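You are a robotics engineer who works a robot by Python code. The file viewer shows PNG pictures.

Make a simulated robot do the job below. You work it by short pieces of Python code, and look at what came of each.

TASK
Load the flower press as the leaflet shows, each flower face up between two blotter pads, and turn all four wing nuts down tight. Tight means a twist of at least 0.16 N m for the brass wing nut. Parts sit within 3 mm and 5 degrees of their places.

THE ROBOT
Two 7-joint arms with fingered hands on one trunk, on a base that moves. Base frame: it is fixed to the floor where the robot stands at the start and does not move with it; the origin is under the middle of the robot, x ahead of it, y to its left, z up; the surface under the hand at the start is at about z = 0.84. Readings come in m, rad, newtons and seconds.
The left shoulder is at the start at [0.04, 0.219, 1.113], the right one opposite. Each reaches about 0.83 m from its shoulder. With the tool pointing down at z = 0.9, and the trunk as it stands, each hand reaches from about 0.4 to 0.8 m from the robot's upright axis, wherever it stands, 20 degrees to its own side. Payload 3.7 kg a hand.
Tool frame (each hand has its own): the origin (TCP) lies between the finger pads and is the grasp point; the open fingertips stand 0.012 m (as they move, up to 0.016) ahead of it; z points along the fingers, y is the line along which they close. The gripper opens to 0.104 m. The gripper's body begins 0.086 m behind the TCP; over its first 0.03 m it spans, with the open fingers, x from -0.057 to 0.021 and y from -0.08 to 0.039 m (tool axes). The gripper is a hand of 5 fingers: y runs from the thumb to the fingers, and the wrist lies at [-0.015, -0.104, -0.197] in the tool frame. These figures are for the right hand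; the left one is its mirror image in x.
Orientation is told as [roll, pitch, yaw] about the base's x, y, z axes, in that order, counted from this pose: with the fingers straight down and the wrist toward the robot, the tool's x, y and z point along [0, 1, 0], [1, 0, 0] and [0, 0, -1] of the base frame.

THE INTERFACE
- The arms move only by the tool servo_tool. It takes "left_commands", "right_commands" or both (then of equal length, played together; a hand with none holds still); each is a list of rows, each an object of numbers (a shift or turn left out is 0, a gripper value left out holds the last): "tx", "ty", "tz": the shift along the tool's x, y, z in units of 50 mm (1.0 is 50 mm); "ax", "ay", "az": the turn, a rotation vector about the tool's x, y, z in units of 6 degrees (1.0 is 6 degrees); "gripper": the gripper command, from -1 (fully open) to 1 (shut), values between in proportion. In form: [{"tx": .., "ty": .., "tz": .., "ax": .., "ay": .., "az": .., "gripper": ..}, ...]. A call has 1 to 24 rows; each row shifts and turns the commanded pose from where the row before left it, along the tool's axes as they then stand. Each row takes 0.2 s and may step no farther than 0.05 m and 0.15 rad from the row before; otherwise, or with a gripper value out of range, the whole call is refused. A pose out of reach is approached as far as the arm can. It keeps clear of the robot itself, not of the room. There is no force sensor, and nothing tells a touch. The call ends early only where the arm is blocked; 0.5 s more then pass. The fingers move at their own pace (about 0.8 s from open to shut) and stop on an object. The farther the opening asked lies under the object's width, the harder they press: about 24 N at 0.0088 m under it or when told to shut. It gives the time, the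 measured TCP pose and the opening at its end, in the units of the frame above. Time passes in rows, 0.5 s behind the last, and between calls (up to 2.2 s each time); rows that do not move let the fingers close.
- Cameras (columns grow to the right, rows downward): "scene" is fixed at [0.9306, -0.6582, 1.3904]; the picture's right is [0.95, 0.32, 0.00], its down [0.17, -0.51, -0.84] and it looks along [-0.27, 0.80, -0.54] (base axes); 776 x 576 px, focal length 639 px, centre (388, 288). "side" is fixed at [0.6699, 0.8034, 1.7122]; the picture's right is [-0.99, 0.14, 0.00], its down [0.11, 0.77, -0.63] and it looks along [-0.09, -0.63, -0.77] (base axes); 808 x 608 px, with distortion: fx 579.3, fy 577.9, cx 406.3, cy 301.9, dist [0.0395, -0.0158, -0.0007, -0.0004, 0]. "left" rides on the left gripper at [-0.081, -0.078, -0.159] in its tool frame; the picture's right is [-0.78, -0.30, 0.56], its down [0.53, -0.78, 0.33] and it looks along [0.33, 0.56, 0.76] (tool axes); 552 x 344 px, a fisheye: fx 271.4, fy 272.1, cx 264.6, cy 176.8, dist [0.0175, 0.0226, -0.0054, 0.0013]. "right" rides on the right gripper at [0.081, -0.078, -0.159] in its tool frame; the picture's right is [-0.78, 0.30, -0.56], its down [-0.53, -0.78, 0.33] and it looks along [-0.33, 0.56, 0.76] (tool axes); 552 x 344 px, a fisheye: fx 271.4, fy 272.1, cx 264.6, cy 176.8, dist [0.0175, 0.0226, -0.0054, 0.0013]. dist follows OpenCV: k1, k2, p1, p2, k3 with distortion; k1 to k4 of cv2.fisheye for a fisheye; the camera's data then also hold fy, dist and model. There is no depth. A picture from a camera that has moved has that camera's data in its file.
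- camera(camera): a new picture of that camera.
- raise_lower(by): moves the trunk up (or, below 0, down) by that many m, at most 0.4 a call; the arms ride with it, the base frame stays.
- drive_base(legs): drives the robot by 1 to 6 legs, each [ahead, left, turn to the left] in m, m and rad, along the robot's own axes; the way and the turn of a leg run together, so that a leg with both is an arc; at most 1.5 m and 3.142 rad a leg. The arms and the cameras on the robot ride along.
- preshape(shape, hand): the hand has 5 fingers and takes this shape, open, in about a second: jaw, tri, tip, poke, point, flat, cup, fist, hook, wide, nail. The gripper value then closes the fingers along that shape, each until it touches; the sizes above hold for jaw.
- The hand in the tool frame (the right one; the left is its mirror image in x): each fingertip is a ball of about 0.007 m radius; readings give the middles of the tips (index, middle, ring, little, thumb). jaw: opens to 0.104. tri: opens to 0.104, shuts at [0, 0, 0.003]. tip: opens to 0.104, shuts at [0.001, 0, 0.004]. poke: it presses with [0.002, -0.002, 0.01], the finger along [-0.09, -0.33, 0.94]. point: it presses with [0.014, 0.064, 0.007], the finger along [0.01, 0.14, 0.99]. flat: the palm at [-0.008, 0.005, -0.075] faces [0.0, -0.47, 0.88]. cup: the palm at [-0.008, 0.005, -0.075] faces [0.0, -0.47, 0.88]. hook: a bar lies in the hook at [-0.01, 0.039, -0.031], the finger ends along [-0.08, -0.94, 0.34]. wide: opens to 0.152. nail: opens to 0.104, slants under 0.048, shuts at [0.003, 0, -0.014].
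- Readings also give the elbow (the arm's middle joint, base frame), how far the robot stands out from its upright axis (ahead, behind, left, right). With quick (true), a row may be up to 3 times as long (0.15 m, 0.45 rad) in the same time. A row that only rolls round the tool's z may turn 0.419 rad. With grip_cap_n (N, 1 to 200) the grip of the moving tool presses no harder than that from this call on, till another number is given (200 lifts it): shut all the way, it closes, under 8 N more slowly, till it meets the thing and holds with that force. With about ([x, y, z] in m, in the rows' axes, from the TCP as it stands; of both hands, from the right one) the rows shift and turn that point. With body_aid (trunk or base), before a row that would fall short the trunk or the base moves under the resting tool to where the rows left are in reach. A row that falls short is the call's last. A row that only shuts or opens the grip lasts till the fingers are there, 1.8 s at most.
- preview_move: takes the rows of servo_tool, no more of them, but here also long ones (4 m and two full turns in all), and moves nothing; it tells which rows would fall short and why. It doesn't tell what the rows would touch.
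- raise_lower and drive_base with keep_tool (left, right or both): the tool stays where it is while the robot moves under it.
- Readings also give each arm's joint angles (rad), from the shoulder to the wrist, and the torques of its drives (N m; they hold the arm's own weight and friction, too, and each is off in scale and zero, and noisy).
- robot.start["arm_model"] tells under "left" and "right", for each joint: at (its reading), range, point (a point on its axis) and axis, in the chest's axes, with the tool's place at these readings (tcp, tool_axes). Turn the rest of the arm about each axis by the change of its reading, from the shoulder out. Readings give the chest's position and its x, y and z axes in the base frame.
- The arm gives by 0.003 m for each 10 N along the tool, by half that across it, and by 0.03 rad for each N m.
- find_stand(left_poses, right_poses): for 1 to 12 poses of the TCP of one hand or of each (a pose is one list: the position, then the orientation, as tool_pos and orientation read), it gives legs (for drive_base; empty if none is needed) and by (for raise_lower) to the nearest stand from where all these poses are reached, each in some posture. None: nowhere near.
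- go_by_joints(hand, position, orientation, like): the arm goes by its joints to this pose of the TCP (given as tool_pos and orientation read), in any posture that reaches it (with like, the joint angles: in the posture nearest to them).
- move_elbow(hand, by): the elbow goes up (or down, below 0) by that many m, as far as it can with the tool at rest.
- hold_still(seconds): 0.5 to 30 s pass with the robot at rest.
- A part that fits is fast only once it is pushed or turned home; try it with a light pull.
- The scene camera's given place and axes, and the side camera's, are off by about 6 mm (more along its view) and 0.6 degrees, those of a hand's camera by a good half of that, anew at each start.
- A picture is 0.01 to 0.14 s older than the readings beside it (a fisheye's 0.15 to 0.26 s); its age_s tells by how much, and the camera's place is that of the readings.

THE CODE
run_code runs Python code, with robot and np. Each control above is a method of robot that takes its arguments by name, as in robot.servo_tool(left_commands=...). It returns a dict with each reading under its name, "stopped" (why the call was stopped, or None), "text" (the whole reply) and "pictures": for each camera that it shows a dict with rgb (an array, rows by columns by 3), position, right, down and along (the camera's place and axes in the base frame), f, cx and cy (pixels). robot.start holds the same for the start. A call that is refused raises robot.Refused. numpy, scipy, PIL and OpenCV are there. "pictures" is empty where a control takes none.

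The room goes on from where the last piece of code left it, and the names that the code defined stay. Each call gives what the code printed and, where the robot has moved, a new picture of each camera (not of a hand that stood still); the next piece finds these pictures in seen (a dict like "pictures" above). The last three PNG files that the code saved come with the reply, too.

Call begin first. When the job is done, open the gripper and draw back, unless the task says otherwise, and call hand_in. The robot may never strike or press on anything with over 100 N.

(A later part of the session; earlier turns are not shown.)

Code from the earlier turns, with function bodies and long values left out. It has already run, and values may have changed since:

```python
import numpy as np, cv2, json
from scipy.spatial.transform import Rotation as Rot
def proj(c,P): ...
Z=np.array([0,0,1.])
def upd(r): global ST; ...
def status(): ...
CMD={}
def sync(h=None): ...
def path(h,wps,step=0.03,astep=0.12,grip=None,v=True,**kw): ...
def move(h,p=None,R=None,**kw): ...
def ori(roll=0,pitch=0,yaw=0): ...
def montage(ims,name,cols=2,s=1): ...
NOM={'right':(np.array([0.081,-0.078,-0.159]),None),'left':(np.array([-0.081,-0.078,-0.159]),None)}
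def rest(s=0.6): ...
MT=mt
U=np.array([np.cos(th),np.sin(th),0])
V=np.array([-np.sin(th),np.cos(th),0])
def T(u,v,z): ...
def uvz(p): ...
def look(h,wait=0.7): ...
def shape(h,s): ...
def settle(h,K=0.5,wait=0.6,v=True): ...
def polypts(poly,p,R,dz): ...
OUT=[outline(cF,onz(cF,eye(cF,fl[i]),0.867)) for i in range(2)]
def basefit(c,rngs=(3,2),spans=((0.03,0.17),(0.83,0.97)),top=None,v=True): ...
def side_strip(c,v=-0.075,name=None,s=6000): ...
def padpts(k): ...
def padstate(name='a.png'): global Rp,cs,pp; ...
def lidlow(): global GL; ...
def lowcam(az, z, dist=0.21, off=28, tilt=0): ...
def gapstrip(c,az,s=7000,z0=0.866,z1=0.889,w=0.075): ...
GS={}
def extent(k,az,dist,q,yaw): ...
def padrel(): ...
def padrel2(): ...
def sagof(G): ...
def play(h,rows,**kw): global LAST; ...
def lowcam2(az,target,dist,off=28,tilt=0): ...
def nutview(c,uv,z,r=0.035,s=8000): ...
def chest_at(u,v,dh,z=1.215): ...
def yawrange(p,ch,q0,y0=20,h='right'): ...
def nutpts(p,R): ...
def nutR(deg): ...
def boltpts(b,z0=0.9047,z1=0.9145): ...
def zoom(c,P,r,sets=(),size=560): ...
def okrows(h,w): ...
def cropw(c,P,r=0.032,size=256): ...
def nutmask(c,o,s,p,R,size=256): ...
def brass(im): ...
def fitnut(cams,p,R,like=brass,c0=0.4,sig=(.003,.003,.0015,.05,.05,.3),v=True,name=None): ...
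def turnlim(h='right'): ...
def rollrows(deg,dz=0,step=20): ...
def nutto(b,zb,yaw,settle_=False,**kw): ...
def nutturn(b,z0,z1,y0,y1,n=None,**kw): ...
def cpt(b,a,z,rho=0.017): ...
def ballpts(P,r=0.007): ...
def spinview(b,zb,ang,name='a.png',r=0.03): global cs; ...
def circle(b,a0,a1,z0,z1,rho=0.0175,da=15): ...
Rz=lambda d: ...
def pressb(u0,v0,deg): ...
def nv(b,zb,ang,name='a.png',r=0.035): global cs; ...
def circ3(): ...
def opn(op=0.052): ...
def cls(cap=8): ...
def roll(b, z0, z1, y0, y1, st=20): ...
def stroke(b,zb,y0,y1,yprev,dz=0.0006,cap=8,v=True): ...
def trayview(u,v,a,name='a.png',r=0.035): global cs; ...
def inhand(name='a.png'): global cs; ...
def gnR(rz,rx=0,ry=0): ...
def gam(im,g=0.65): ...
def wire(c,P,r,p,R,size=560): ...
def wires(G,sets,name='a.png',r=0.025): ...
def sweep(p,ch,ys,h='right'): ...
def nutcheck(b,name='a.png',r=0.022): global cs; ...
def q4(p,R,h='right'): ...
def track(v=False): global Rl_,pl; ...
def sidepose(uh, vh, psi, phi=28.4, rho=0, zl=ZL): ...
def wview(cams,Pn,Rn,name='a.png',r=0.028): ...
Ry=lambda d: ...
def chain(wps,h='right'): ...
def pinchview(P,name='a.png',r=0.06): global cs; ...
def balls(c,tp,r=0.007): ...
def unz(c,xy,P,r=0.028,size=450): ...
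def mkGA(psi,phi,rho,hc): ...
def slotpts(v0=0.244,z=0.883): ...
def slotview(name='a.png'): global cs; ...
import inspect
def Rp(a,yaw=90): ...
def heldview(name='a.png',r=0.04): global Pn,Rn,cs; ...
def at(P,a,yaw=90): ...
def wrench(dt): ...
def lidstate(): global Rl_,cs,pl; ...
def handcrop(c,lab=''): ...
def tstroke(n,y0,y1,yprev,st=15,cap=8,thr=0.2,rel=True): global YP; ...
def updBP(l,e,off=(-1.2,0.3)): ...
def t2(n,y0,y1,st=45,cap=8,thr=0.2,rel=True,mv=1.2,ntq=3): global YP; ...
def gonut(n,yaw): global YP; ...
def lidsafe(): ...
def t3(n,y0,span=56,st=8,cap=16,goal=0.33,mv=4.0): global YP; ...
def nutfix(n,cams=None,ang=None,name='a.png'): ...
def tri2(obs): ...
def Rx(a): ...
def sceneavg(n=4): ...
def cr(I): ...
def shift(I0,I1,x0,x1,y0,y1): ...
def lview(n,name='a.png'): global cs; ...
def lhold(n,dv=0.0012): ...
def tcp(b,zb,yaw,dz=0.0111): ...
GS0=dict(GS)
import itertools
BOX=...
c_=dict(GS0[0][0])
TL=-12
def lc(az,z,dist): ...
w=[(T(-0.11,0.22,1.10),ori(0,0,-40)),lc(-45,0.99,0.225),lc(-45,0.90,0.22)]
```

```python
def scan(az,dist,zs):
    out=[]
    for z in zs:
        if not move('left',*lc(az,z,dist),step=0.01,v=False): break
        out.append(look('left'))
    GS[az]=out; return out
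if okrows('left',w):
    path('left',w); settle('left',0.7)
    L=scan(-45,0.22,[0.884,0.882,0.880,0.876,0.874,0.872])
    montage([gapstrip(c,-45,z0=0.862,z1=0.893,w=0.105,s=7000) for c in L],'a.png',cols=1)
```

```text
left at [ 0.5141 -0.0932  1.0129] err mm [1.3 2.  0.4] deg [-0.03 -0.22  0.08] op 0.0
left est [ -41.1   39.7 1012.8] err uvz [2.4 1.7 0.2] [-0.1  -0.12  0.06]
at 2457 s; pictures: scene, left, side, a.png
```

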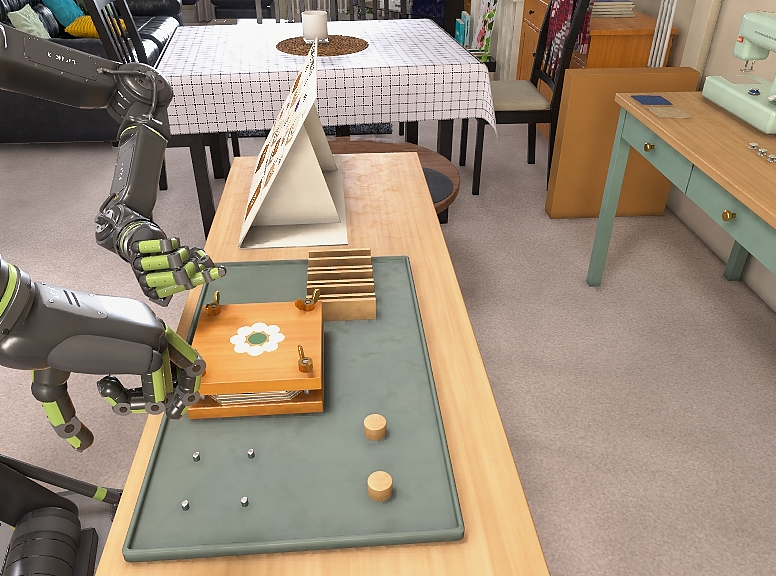

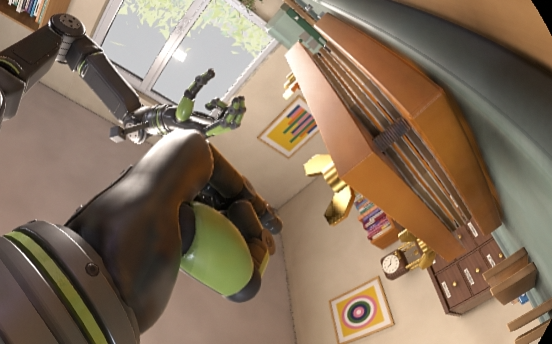

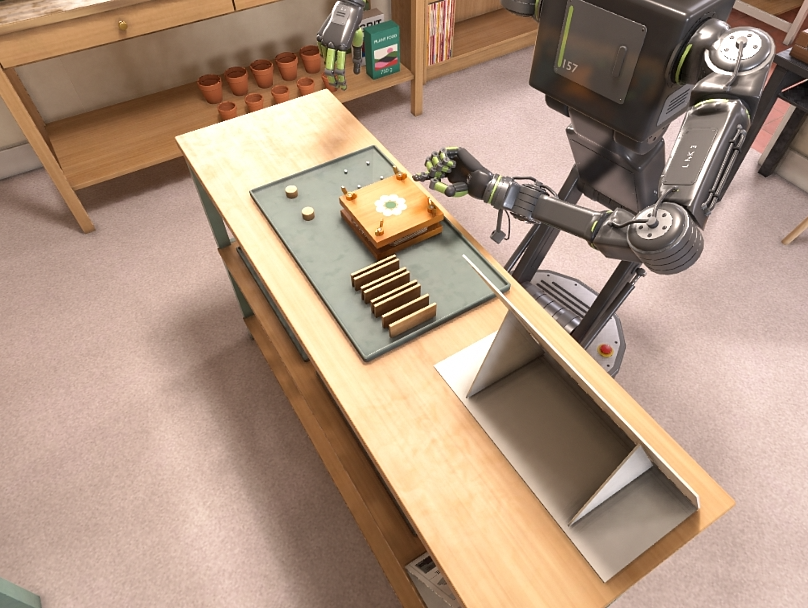

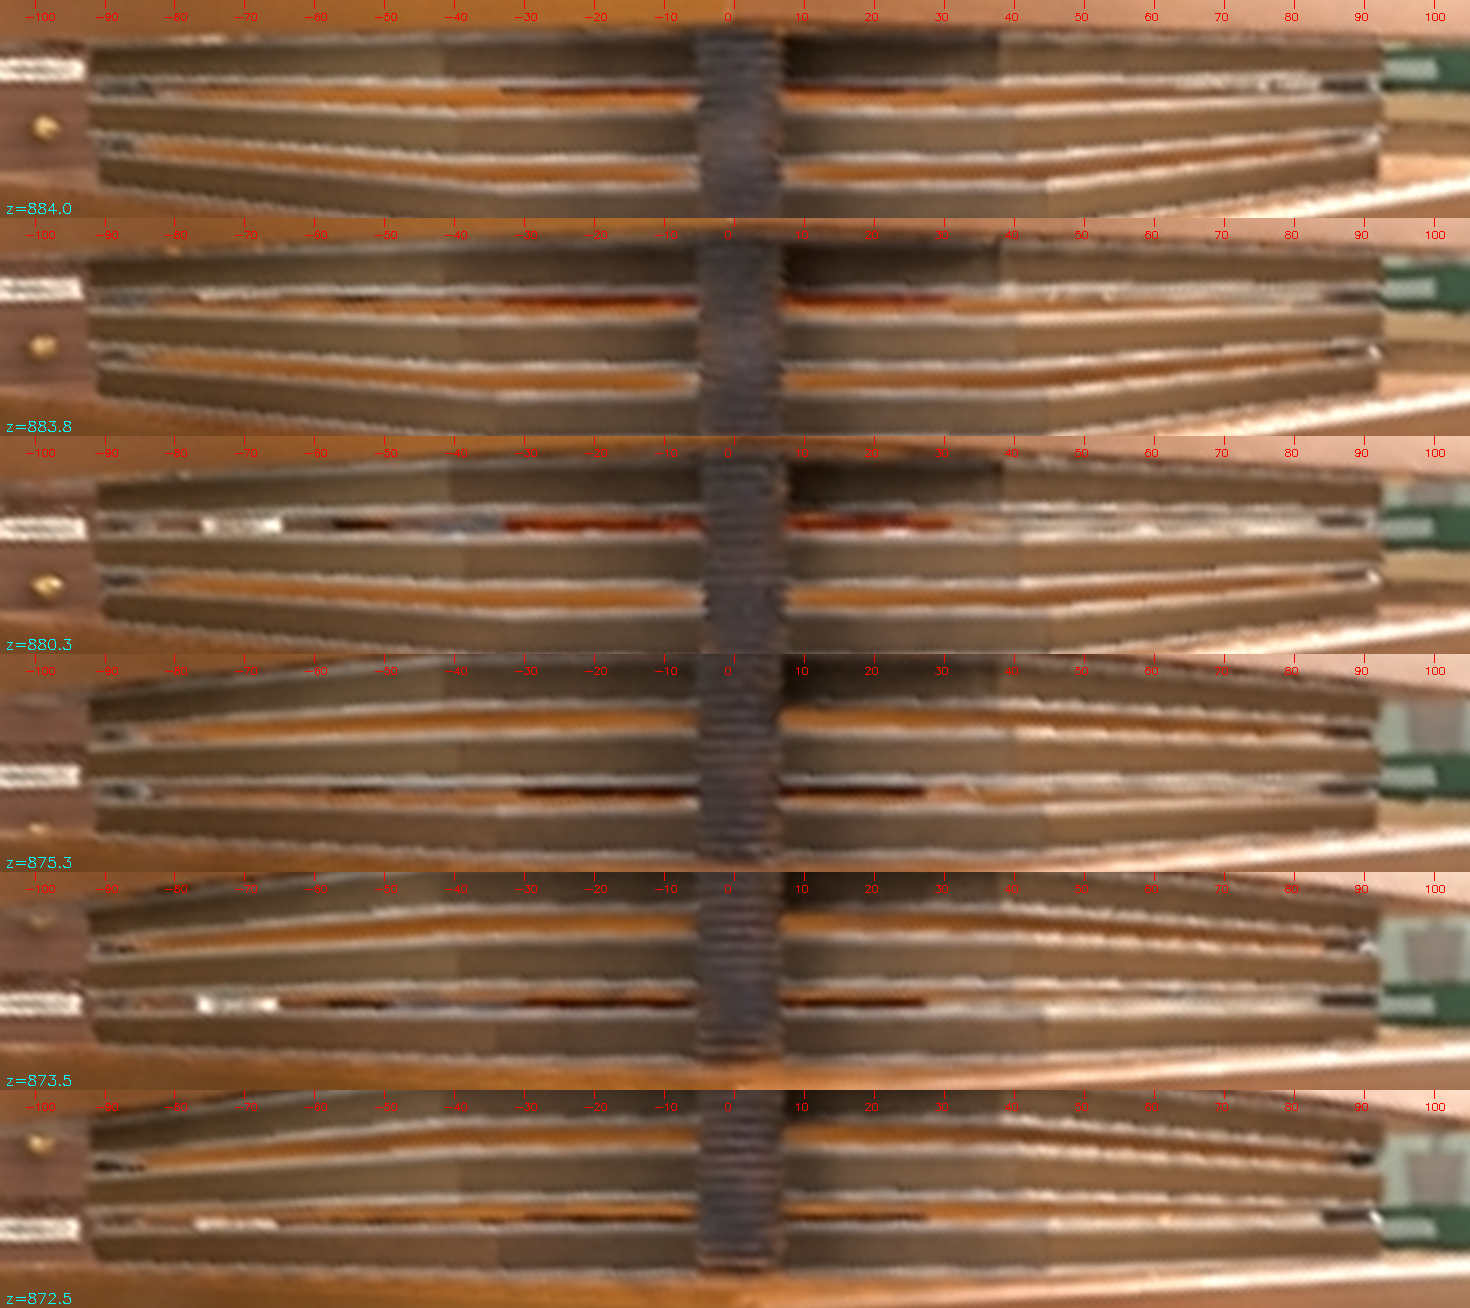

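```python
ims=[gapstrip(c,-45,z0=0.862,z1=0.893,w=0.105,s=8000) for c in (GS0[-45][1],GS[-45][2],GS0[-45][2],GS[-45][4])]
montage(ims,'a.png',cols=1)
print(OUT.keys() if isinstance(OUT,dict) else len(OUT))
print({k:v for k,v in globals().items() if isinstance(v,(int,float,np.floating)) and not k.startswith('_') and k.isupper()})
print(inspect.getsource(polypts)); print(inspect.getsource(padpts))
for k in OUT:
    O=np.array(OUT[k]); print(k,O.shape,(np.linalg.norm(O,axis=1).max()*1e3).round(1),[extent(k,-45,0.218,np.zeros(2),y) for y in(-5,0,5)])
```

```text
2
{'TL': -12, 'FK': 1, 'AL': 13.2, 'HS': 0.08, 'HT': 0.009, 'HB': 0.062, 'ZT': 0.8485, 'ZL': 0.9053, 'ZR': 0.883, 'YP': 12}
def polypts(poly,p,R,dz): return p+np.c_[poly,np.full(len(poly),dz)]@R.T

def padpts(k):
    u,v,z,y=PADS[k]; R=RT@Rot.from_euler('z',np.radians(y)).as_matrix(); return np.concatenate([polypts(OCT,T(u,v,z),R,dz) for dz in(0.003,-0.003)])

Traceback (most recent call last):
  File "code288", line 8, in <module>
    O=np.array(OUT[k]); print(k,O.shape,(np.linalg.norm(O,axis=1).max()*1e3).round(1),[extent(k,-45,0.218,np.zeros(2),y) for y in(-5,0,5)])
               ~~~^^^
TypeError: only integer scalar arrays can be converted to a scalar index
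at 2457 s; pictures: a.png
```

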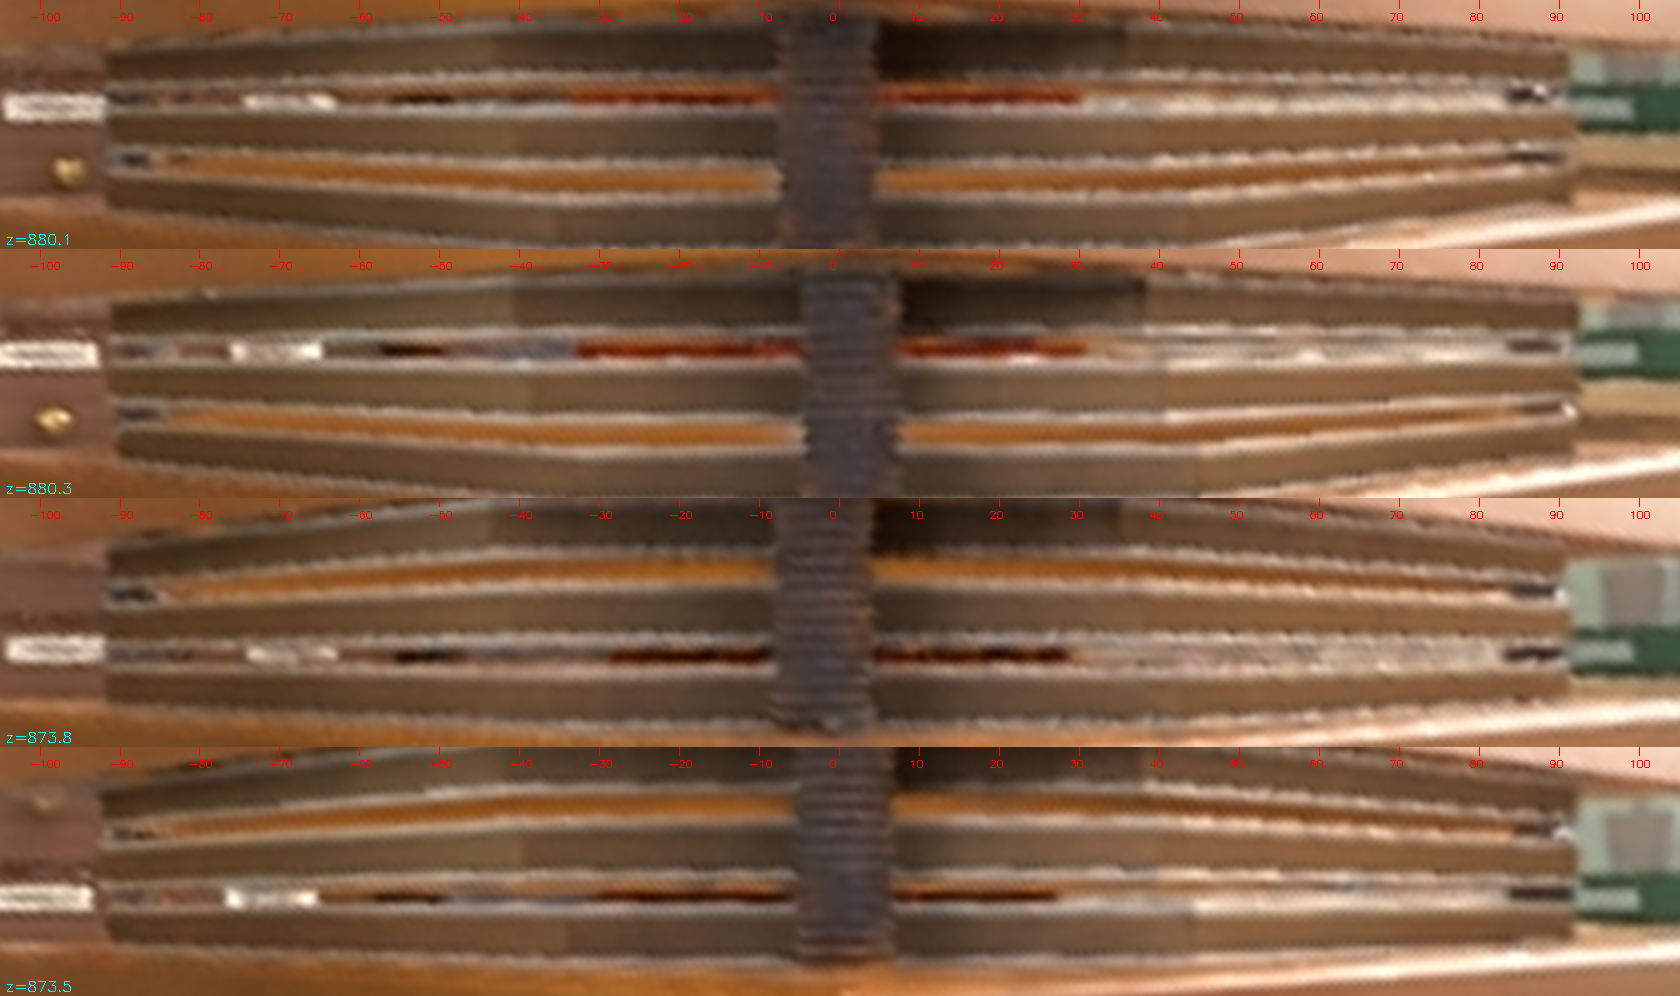

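```python
for k in (0,1):
    O=np.array(OUT[k]); print(k,O.shape,(np.linalg.norm(O,axis=1).max()*1e3).round(1),(np.linalg.norm(O,axis=1).min()*1e3).round(1),[extent(k,-45,0.218,np.zeros(2),y) for y in(-5,0,5)])
w=[lc(-45,0.915,0.22),lc(-20,0.915,0.21),lc(0,0.915,0.19),lc(0,0.89,0.19)]
if okrows('left',w+[lc(0,0.872,0.19)]):
    path('left',w); settle('left',0.7)
    L=scan(0,0.19,[0.882,0.880,0.876,0.874,0.872])
    montage([gapstrip(c,0,z0=0.862,z1=0.893,w=0.115,s=7000) for c in L+[GS0[0][1],GS0[0][2]]],'a.png',cols=1)
```

```text
0 (90, 2) 29.2 22.5 [(np.float64(-29.2), np.float64(28.5)), (np.float64(-29.3), np.float64(28.9)), (np.float64(-29.2), np.float64(29.0))]
1 (90, 2) 32.5 24.2 [(np.float64(-32.1), np.float64(32.6)), (np.float64(-32.5), np.float64(32.3)), (np.float64(-32.6), np.float64(32.0))]
left at [ 0.5425 -0.127   1.0045] err mm [-1.6  0.3  2. ] deg [0.29 0.21 0.17] op 0.0
left est [ -27.8   -3.5 1003.2] err uvz [-0.2  0.5  0.7] [ 0.38 -0.07  0.03]
at 2466 s; pictures: scene, left, side, a.png
```

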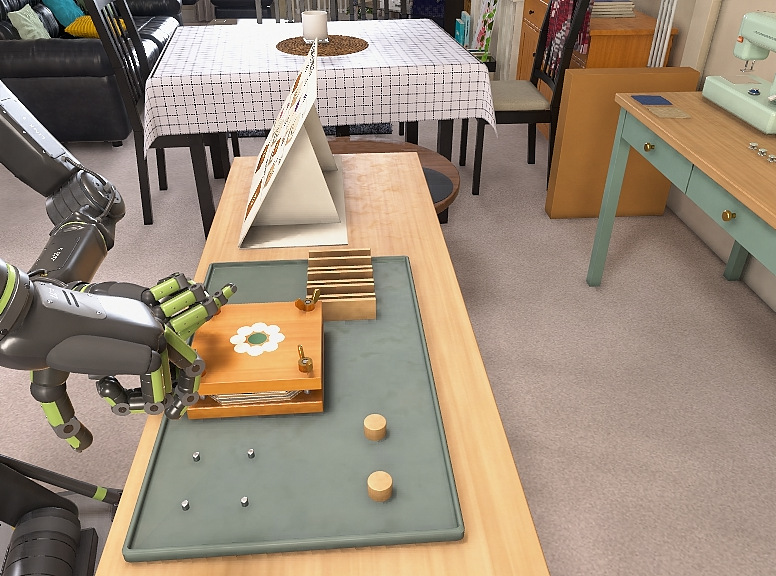

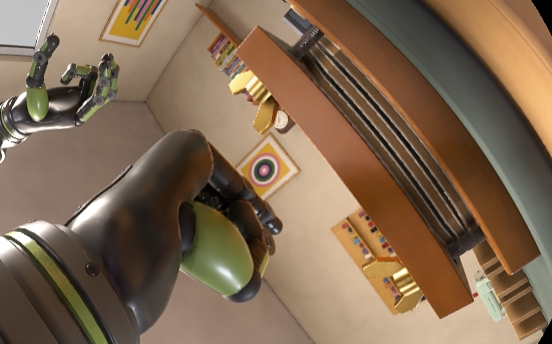

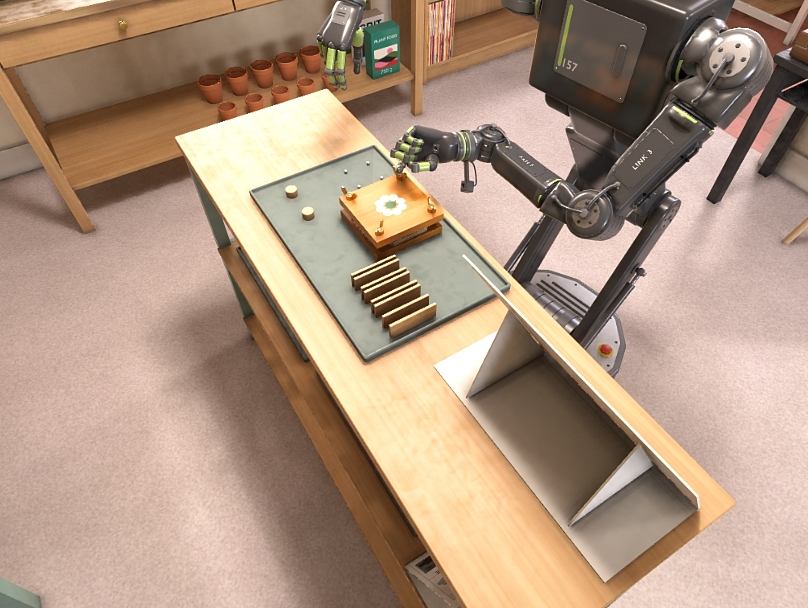

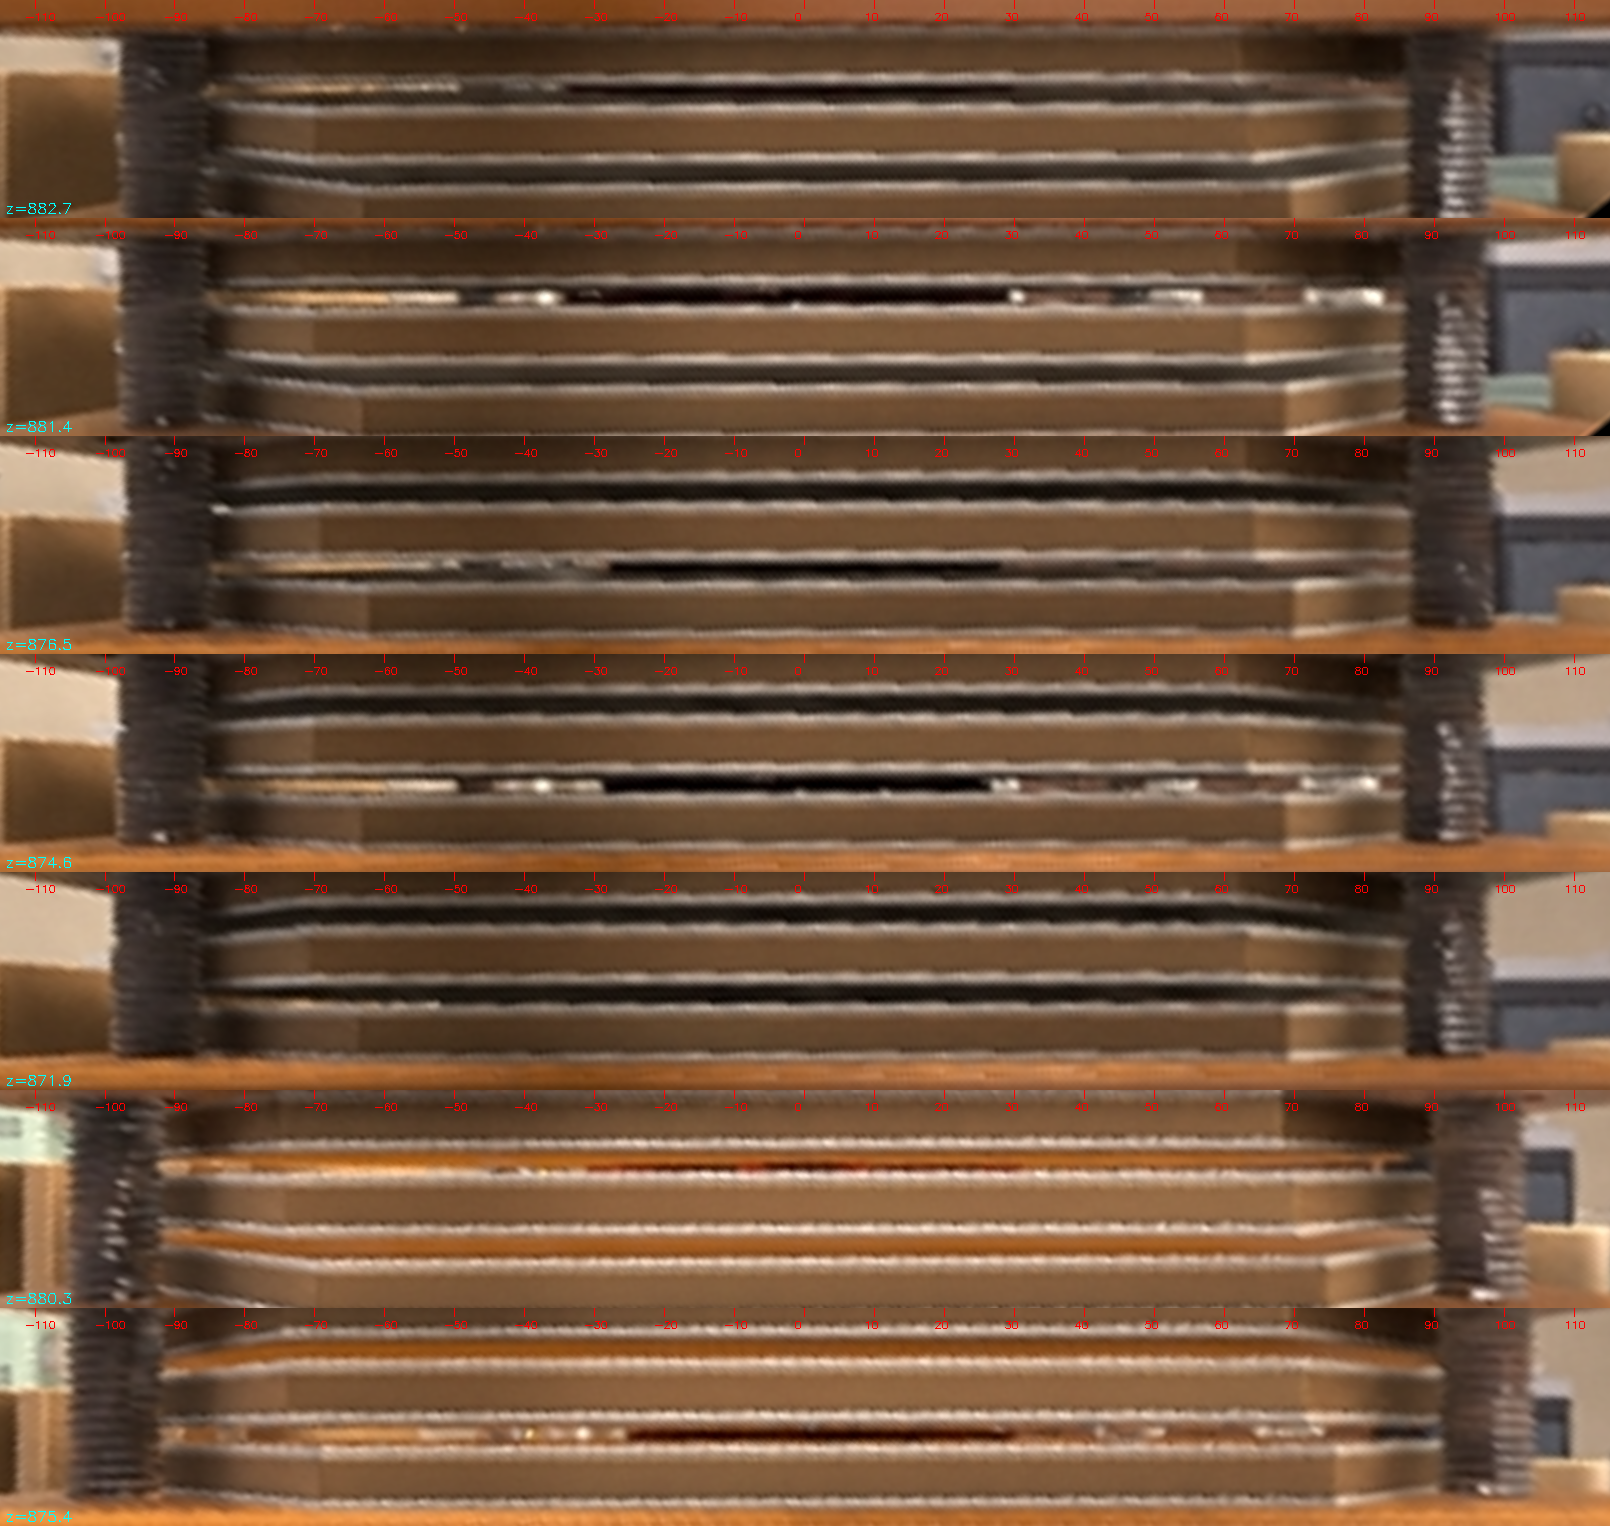

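```python
print([extent(k,0,0.187,np.zeros(2),0) for k in(0,1)])
w=[lc(0,0.915,0.19),lc(-22,0.915,0.195),lc(-22,0.89,0.195)]
if okrows('left',w+[lc(-22,0.873,0.195)]):
    path('left',w,v=False); settle('left',0.7); scan(-22,0.195,[0.8815,0.880,0.875,0.8735])
w=[lc(-22,0.915,0.195),lc(-56,0.915,0.265),lc(-56,0.89,0.265)]
if okrows('left',w+[lc(-56,0.873,0.265)]):
    path('left',w,v=False); settle('left',0.7); scan(-56,0.265,[0.8815,0.880,0.875,0.8735])
w=[lc(-56,0.92,0.265),lc(-50,1.0,0.25),(T(-0.11,0.22,1.10),ori(0,0,-40)),(T(-0.135,0.33,1.06),ori(0,0,-40))]
if okrows('left',w): path('left',w)
montage([gapstrip(c,az,z0=0.864,z1=0.891,w=0.115,s=7000) for az in(-22,-56) for c in GS[az]],'a.png',cols=1)
```

```text
[(np.float64(-28.0), np.float64(29.4)), (np.float64(-32.2), np.float64(32.4))]
left est [ -30.3    8.  1002.6] err uvz [ 1.5 -0.6  0.1] [0.13 0.22 0.16]
left est [ -60.6   83.6 1002.6] err uvz [0.1 0.7 0.1] [-0.23 -0.14 -0.15]
left at [0.3111 0.1381 1.0575] err mm [-1.4  2.  -2.5] deg [-0.07 -0.22 -0.23] op 0.0
at 2488 s; pictures: scene, left, side, a.png
```

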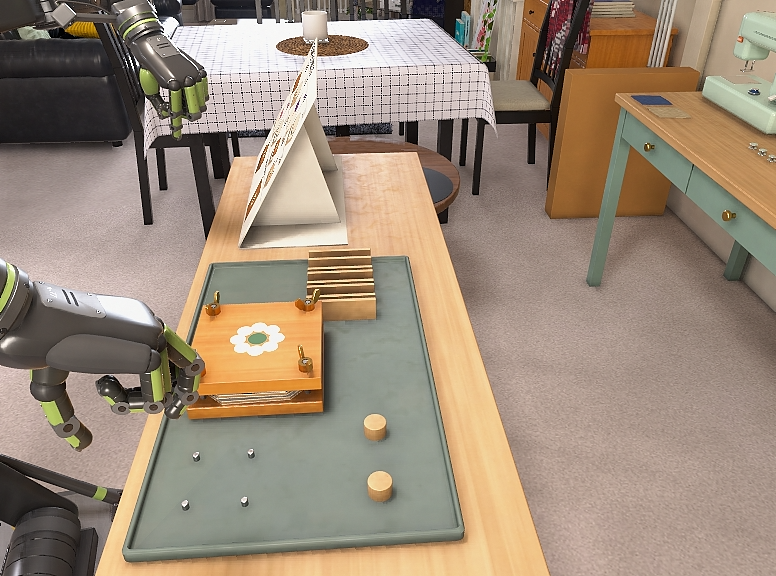

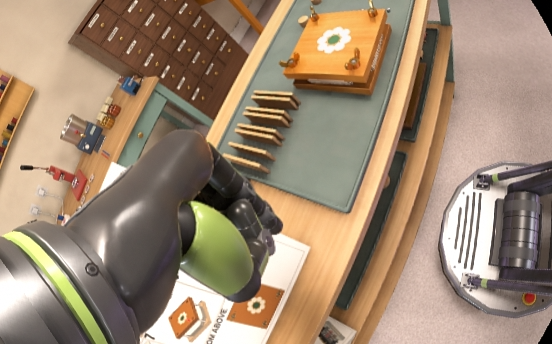

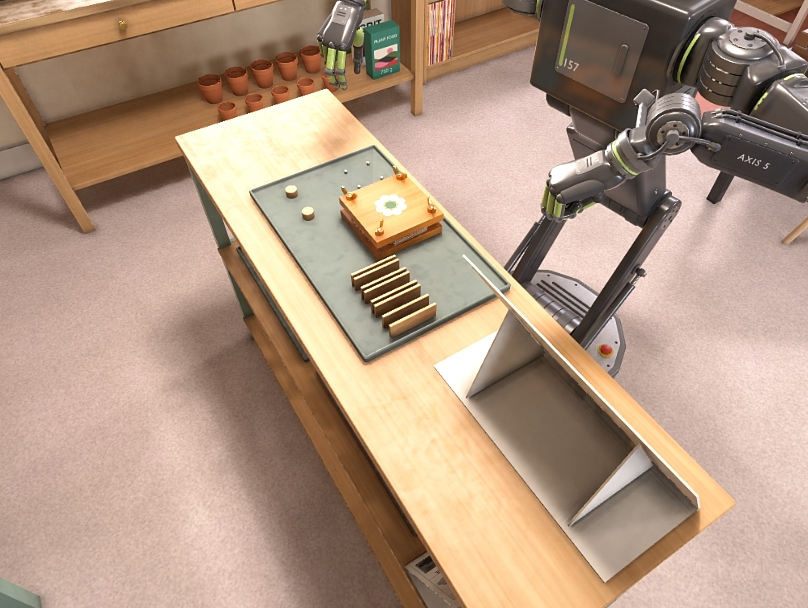

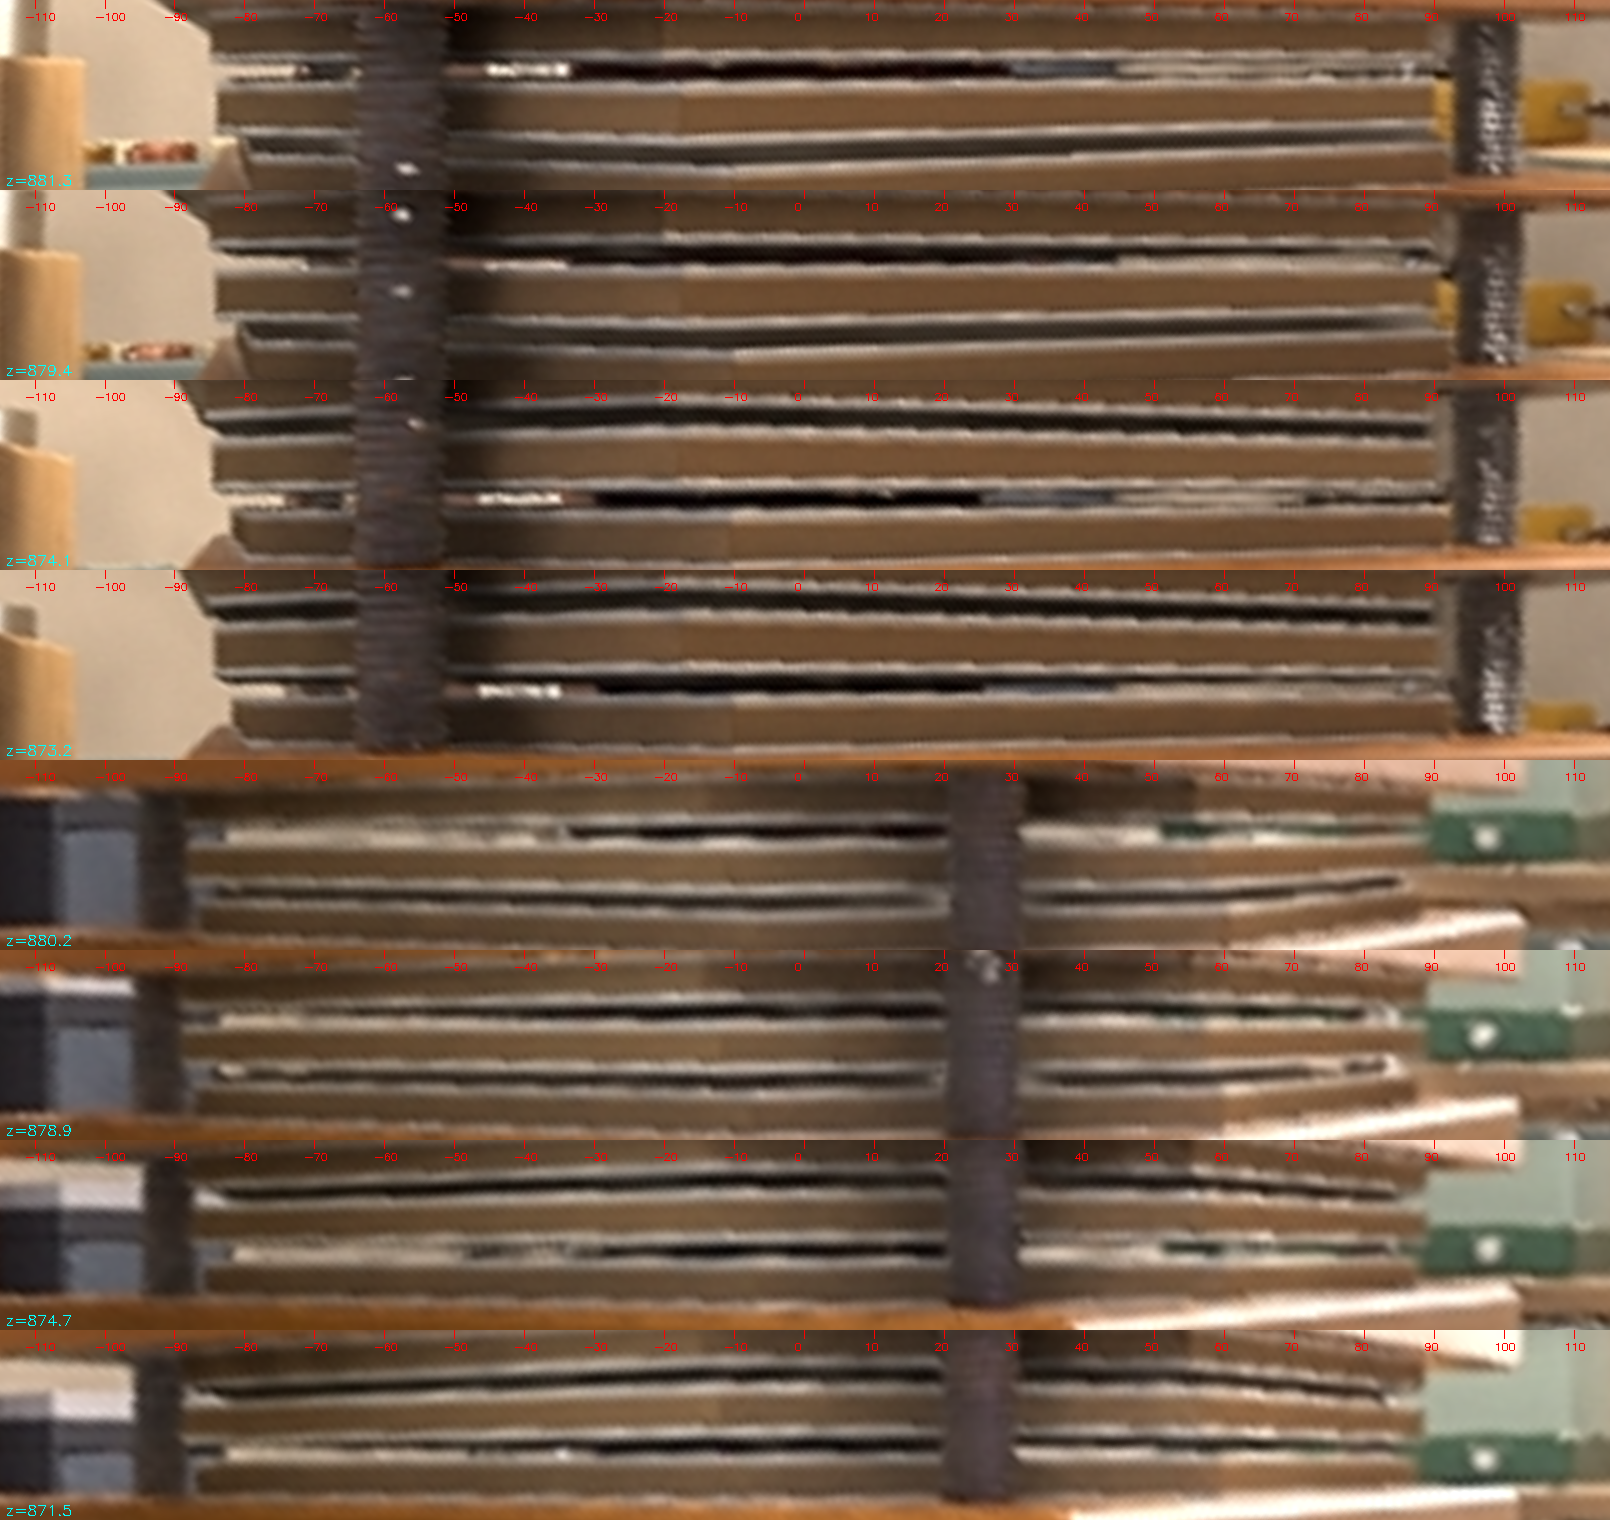

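```python
def lcR(az,z,dist,off=28,tilt=TL):
    t=U*np.cos(np.radians(az))+V*np.sin(np.radians(az)); d=U*np.cos(np.radians(az-off))+V*np.sin(np.radians(az-off))
    R=np.c_[-Z,np.cross(Z,d),d]; R=Rot.from_rotvec(np.radians(tilt)*np.cross(Z,d)).as_matrix()@R
    return T(0,0,z)-dist*t-R@(NOM['right'][0]+MT['right'][:3]),R
def scanR(az,dist,zs):
    out=[]
    for z in zs:
        if not move('right',*lcR(az,z,dist),step=0.01,v=False): break
        out.append(look('right'))
    GS[az]=out; return out
shape('right','poke'); sync('right')
w=[(T(-0.08,-0.2,1.10),ori(0,0,40)),lcR(45,0.99,0.225),lcR(45,0.89,0.22)]
print(uvz(lcR(45,0.873,0.22)[0]),np.linalg.det(lcR(45,0.873,0.22)[1]))
chain(w+[lcR(45,0.873,0.22),lcR(45,0.915,0.22),lcR(22,0.915,0.195),lcR(22,0.873,0.195)])
print(okrows('right',w+[lcR(45,0.873,0.22)]))
```

```text
poke 0.0 [ 0.0018  0.0043  0.0042 -0.0089 -0.0039 -0.0426 -0.0252 -0.0071 -0.0486 -0.0382 -0.009  -0.0562  0.0114  0.0005 -0.0363]
[-0.0456 -0.0411  0.9817] 0.9999999999999997
[ 1.33  1.81 -1.08  2.23  1.83 -1.09 -0.09] 0.0 elbow [-0.397 -0.429  1.245] wrist [-0.15  -0.279  1.297]
[ 0.19  1.61 -0.92  2.41 -1.85 -0.69  1.2 ] 0.0203 elbow [-0.329 -0.423  1.221] wrist [-0.206 -0.202  1.072]
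[ 0.34  1.37 -1.27  2.15 -2.06 -0.78  1.2 ] 0.0 elbow [-0.31  -0.409  1.146] wrist [-0.202 -0.198  0.972]
[ 0.38  1.34 -1.34  2.1  -2.08 -0.81  1.2 ] 0.0 elbow [-0.306 -0.405  1.137] wrist [-0.202 -0.198  0.955]
[ 0.33  1.42 -1.22  2.22 -2.01 -0.74  1.19] 0.0 elbow [-0.315 -0.414  1.162] wrist [-0.202 -0.198  0.997]
[ 0.1   1.05 -0.99  2.35 -1.33 -0.82  0.22] 0.0 elbow [-0.322 -0.371  1.052] wrist [-0.241 -0.094  0.997]
[ 0.07  1.   -1.03  2.22 -1.5  -0.83  0.35] 0.0 elbow [-0.329 -0.362  1.037] wrist [-0.241 -0.094  0.955]
right hand would fall short: row 3, 4, 5, 6, 7, 8, 9, 10, 11 (row 3: joint 4 at its end (1 is at the shoulder); short by 0.004 m and 0.035 rad; another posture of the arm reaches the last pose; with body_aid the robot looks for a place from which the rows are in reach)
right fingertips at the last p
False
at 2489 s; pictures: scene, right, side
```

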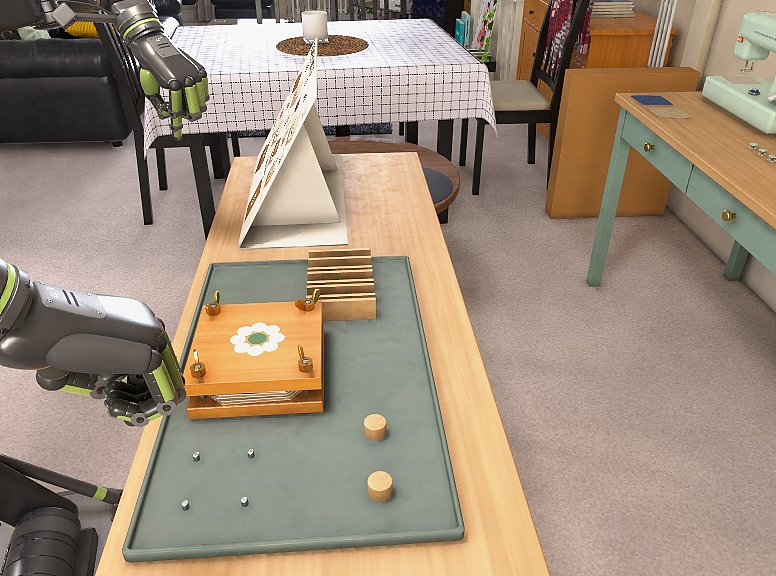

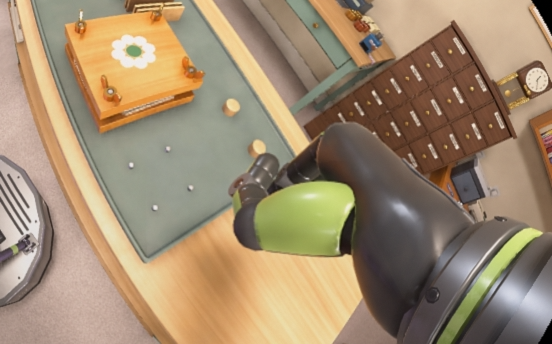

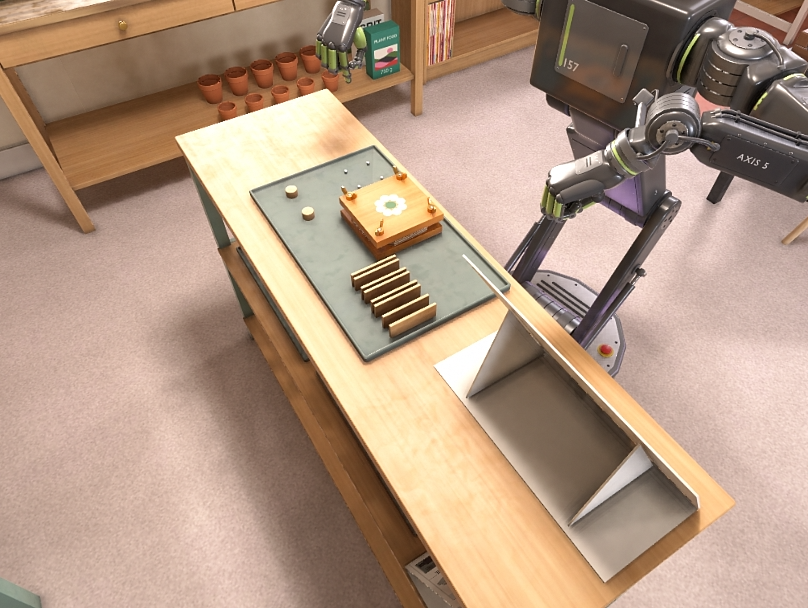

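```python
R45=lcR(45,0.9,0.22)[1]
w=[(T(0.03,-0.22,1.07),ori(0,0,30)),(T(0.07,-0.13,1.10),R45),(T(0.0,-0.07,1.06),R45),lcR(45,0.915,0.22),lcR(45,0.89,0.22)]
chain(w)
for a,b_ in zip([CMD['right']]+w[:-1],w):
    print([uvz(a[0]*(1-f)+b_[0]*f+a[1]@Rot.from_rotvec(f*Rot.from_matrix(a[1].T@b_[1]).as_rotvec()).as_matrix()@NOM['right'][0]).round(3).tolist() for f in(0.5,1)])
if okrows('right',w+[lcR(45,0.873,0.22)]):
    path('right',w); settle('right',0.7); scanR(45,0.22,[0.882,0.8805,0.875,0.8735])
    montage([gapstrip(c,45,z0=0.864,z1=0.891,w=0.115,s=7000) for c in GS[45]],'a.png',cols=1)
```

```text
[ 1.19  1.53 -1.03  1.9   1.6  -1.08  0.03] 0.0 elbow [-0.31  -0.418  1.22 ] wrist [-0.053 -0.285  1.267]
[ 0.65  1.53 -1.13  1.91 -2.34 -0.7   1.96] 0.0 elbow [-0.316 -0.419  1.201] wrist [-0.087 -0.287  1.074]
[ 0.44  1.5  -1.14  2.15 -2.07 -0.69  1.46] 0.0 elbow [-0.317 -0.418  1.188] wrist [-0.157 -0.227  1.034]
[ 0.32  1.42 -1.21  2.22 -2.01 -0.74  1.19] 0.0 elbow [-0.315 -0.414  1.162] wrist [-0.202 -0.198  0.997]
[ 0.36  1.37 -1.29  2.15 -2.06 -0.78  1.2 ] 0.0 elbow [-0.31  -0.409  1.147] wrist [-0.202 -0.198  0.972]
[[-0.123, -0.215, 1.214], [-0.078, -0.189, 1.229]]
[[-0.144, -0.191, 1.095], [-0.04, -0.245, 0.988]]
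[[-0.075, -0.215, 0.968], [-0.11, -0.185, 0.948]]
[[-0.133, -0.171, 0.93], [-0.155, -0.156, 0.911]]
[[-0.155, -0.156, 0.899], [-0.155, -0.156, 0.886]]
STOPPED None ['right hand out of reach, approached as far as the arm can: row 5 (row 5: joint 1 at its end (1 is at the shoulder); short by 0.014 m and 0.0 rad)']
right at [ 0.5526 -0.17    1.0303] err mm [10.1 -1.5 31.6] deg [-0.33  0.12  0.25] op 0.0
right est [ -35.8  -46.2 1031.2] err uvz [1.1 0.3 0.9] [-0.03 -0.09  0.02]
STOPPED None ['right hand out of reach, approached as far as the arm can: row 1 (row 1: joint 1 at its end (1 is at the shoulder); short by 0.008 m and 0.0 rad)']
Traceback (most recent call last):
  File "code292", line 9, in <module>
    montage([gapstrip(c,45,z0=0.864,z1=0.891,w=0.115,s=7000) for c in GS[45]],'a.png',cols=1)
    ~~~~~~~^^^^^^^^^^^^^^^^^^^^^^^^^^^^^^^^^^^^^^^^^^^^^^^^^^^^^^^^^^^^^^^^^^^^^^^^^^^^^^^^^^
  File "code11", line 26, in montage
    H=max(i.shape[0] for i in ims);W=max(i.shape[1] for i in ims); n=len(ims); rws=(n+cols-1)//cols
ValueError: max() iterable argument is empty
at 2500 s; pictures: scene, right, side
```

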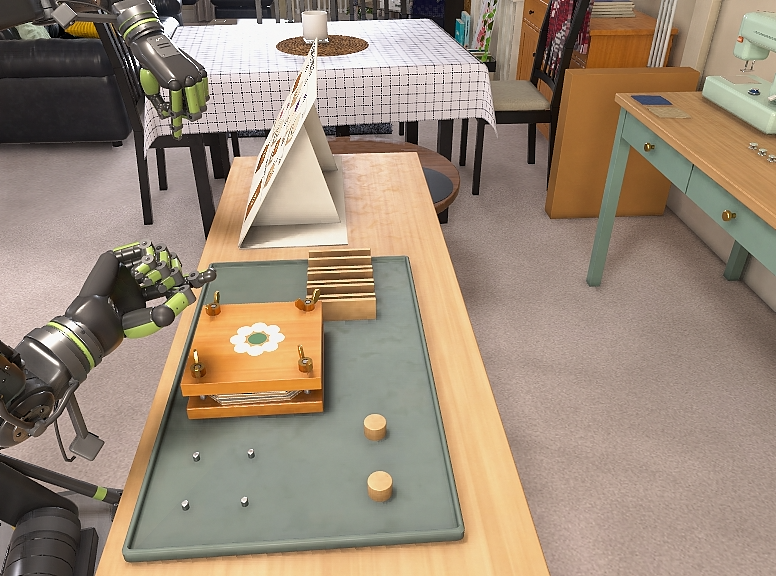

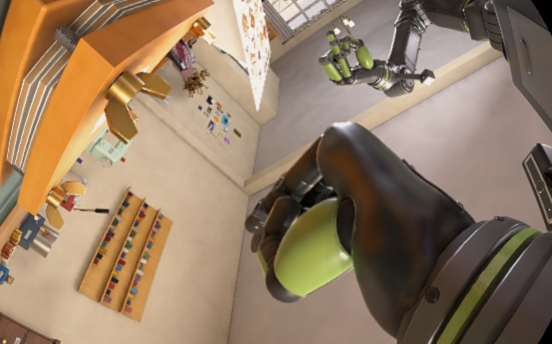

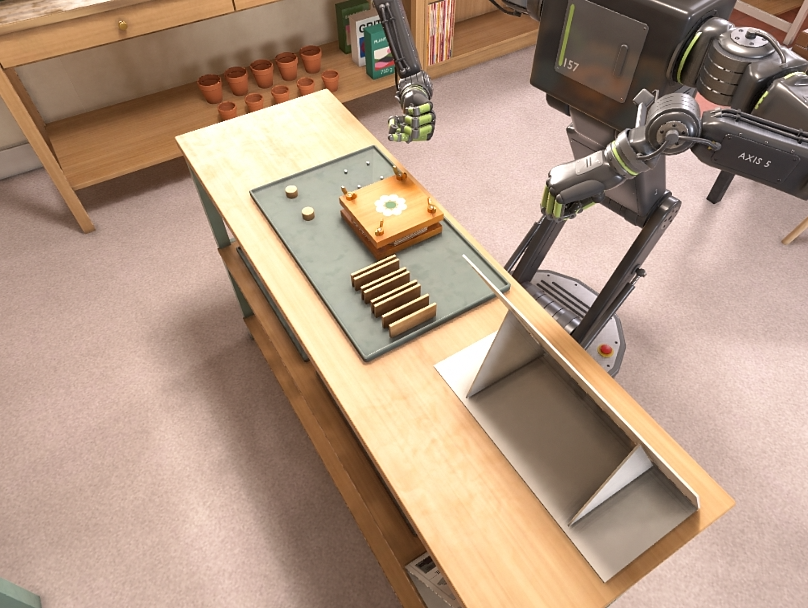

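```python
status()
r=upd(robot.raise_lower(by=-0.07,keep_tool='both')); print(r['stopped']); rest(0.7); sync(); status()
w=[lcR(45,0.90,0.22),lcR(45,0.873,0.22)]
print(okrows('right',w))
```

```text
left [0.3121 0.1377 1.0573] [  0.   -0.2 -16.6] op 0.0 poke q [ 1.497  1.22  -1.321  2.316  1.52  -1.087  0.253] elb [-0.0487  0.3086  1.2099]
right [ 0.553  -0.1705  1.0306] [-102.3    0.4  130.7] op 0.0 poke q [-1.169  2.122  0.026  2.225  1.48   1.318 -2.079] elb [ 0.5294 -0.5085  1.2622]
base [0.0942, -0.2133, 0.583] chest [0.0952, -0.2098, 1.2155] t 2500.0 stopped None
None
left [0.3112 0.1379 1.0588] [  0.   -0.1 -16.6] op 0.0 poke q [ 1.637  1.164 -1.197  2.241  1.71  -1.262  0.255] elb [-0.0338  0.3101  1.1595]
right [ 0.5527 -0.169   1.0301] [-102.2    0.5  130.7] op 0.0 poke q [-0.724  2.154 -0.234  2.386  1.538  1.239 -1.99 ] elb [ 0.5041 -0.5225  1.2552]
base [0.0942, -0.2133, 0.583] chest [0.0955, -0.2099, 1.141] t 2502.5 stopped None
True
at 2502 s; pictures: scene, side
```

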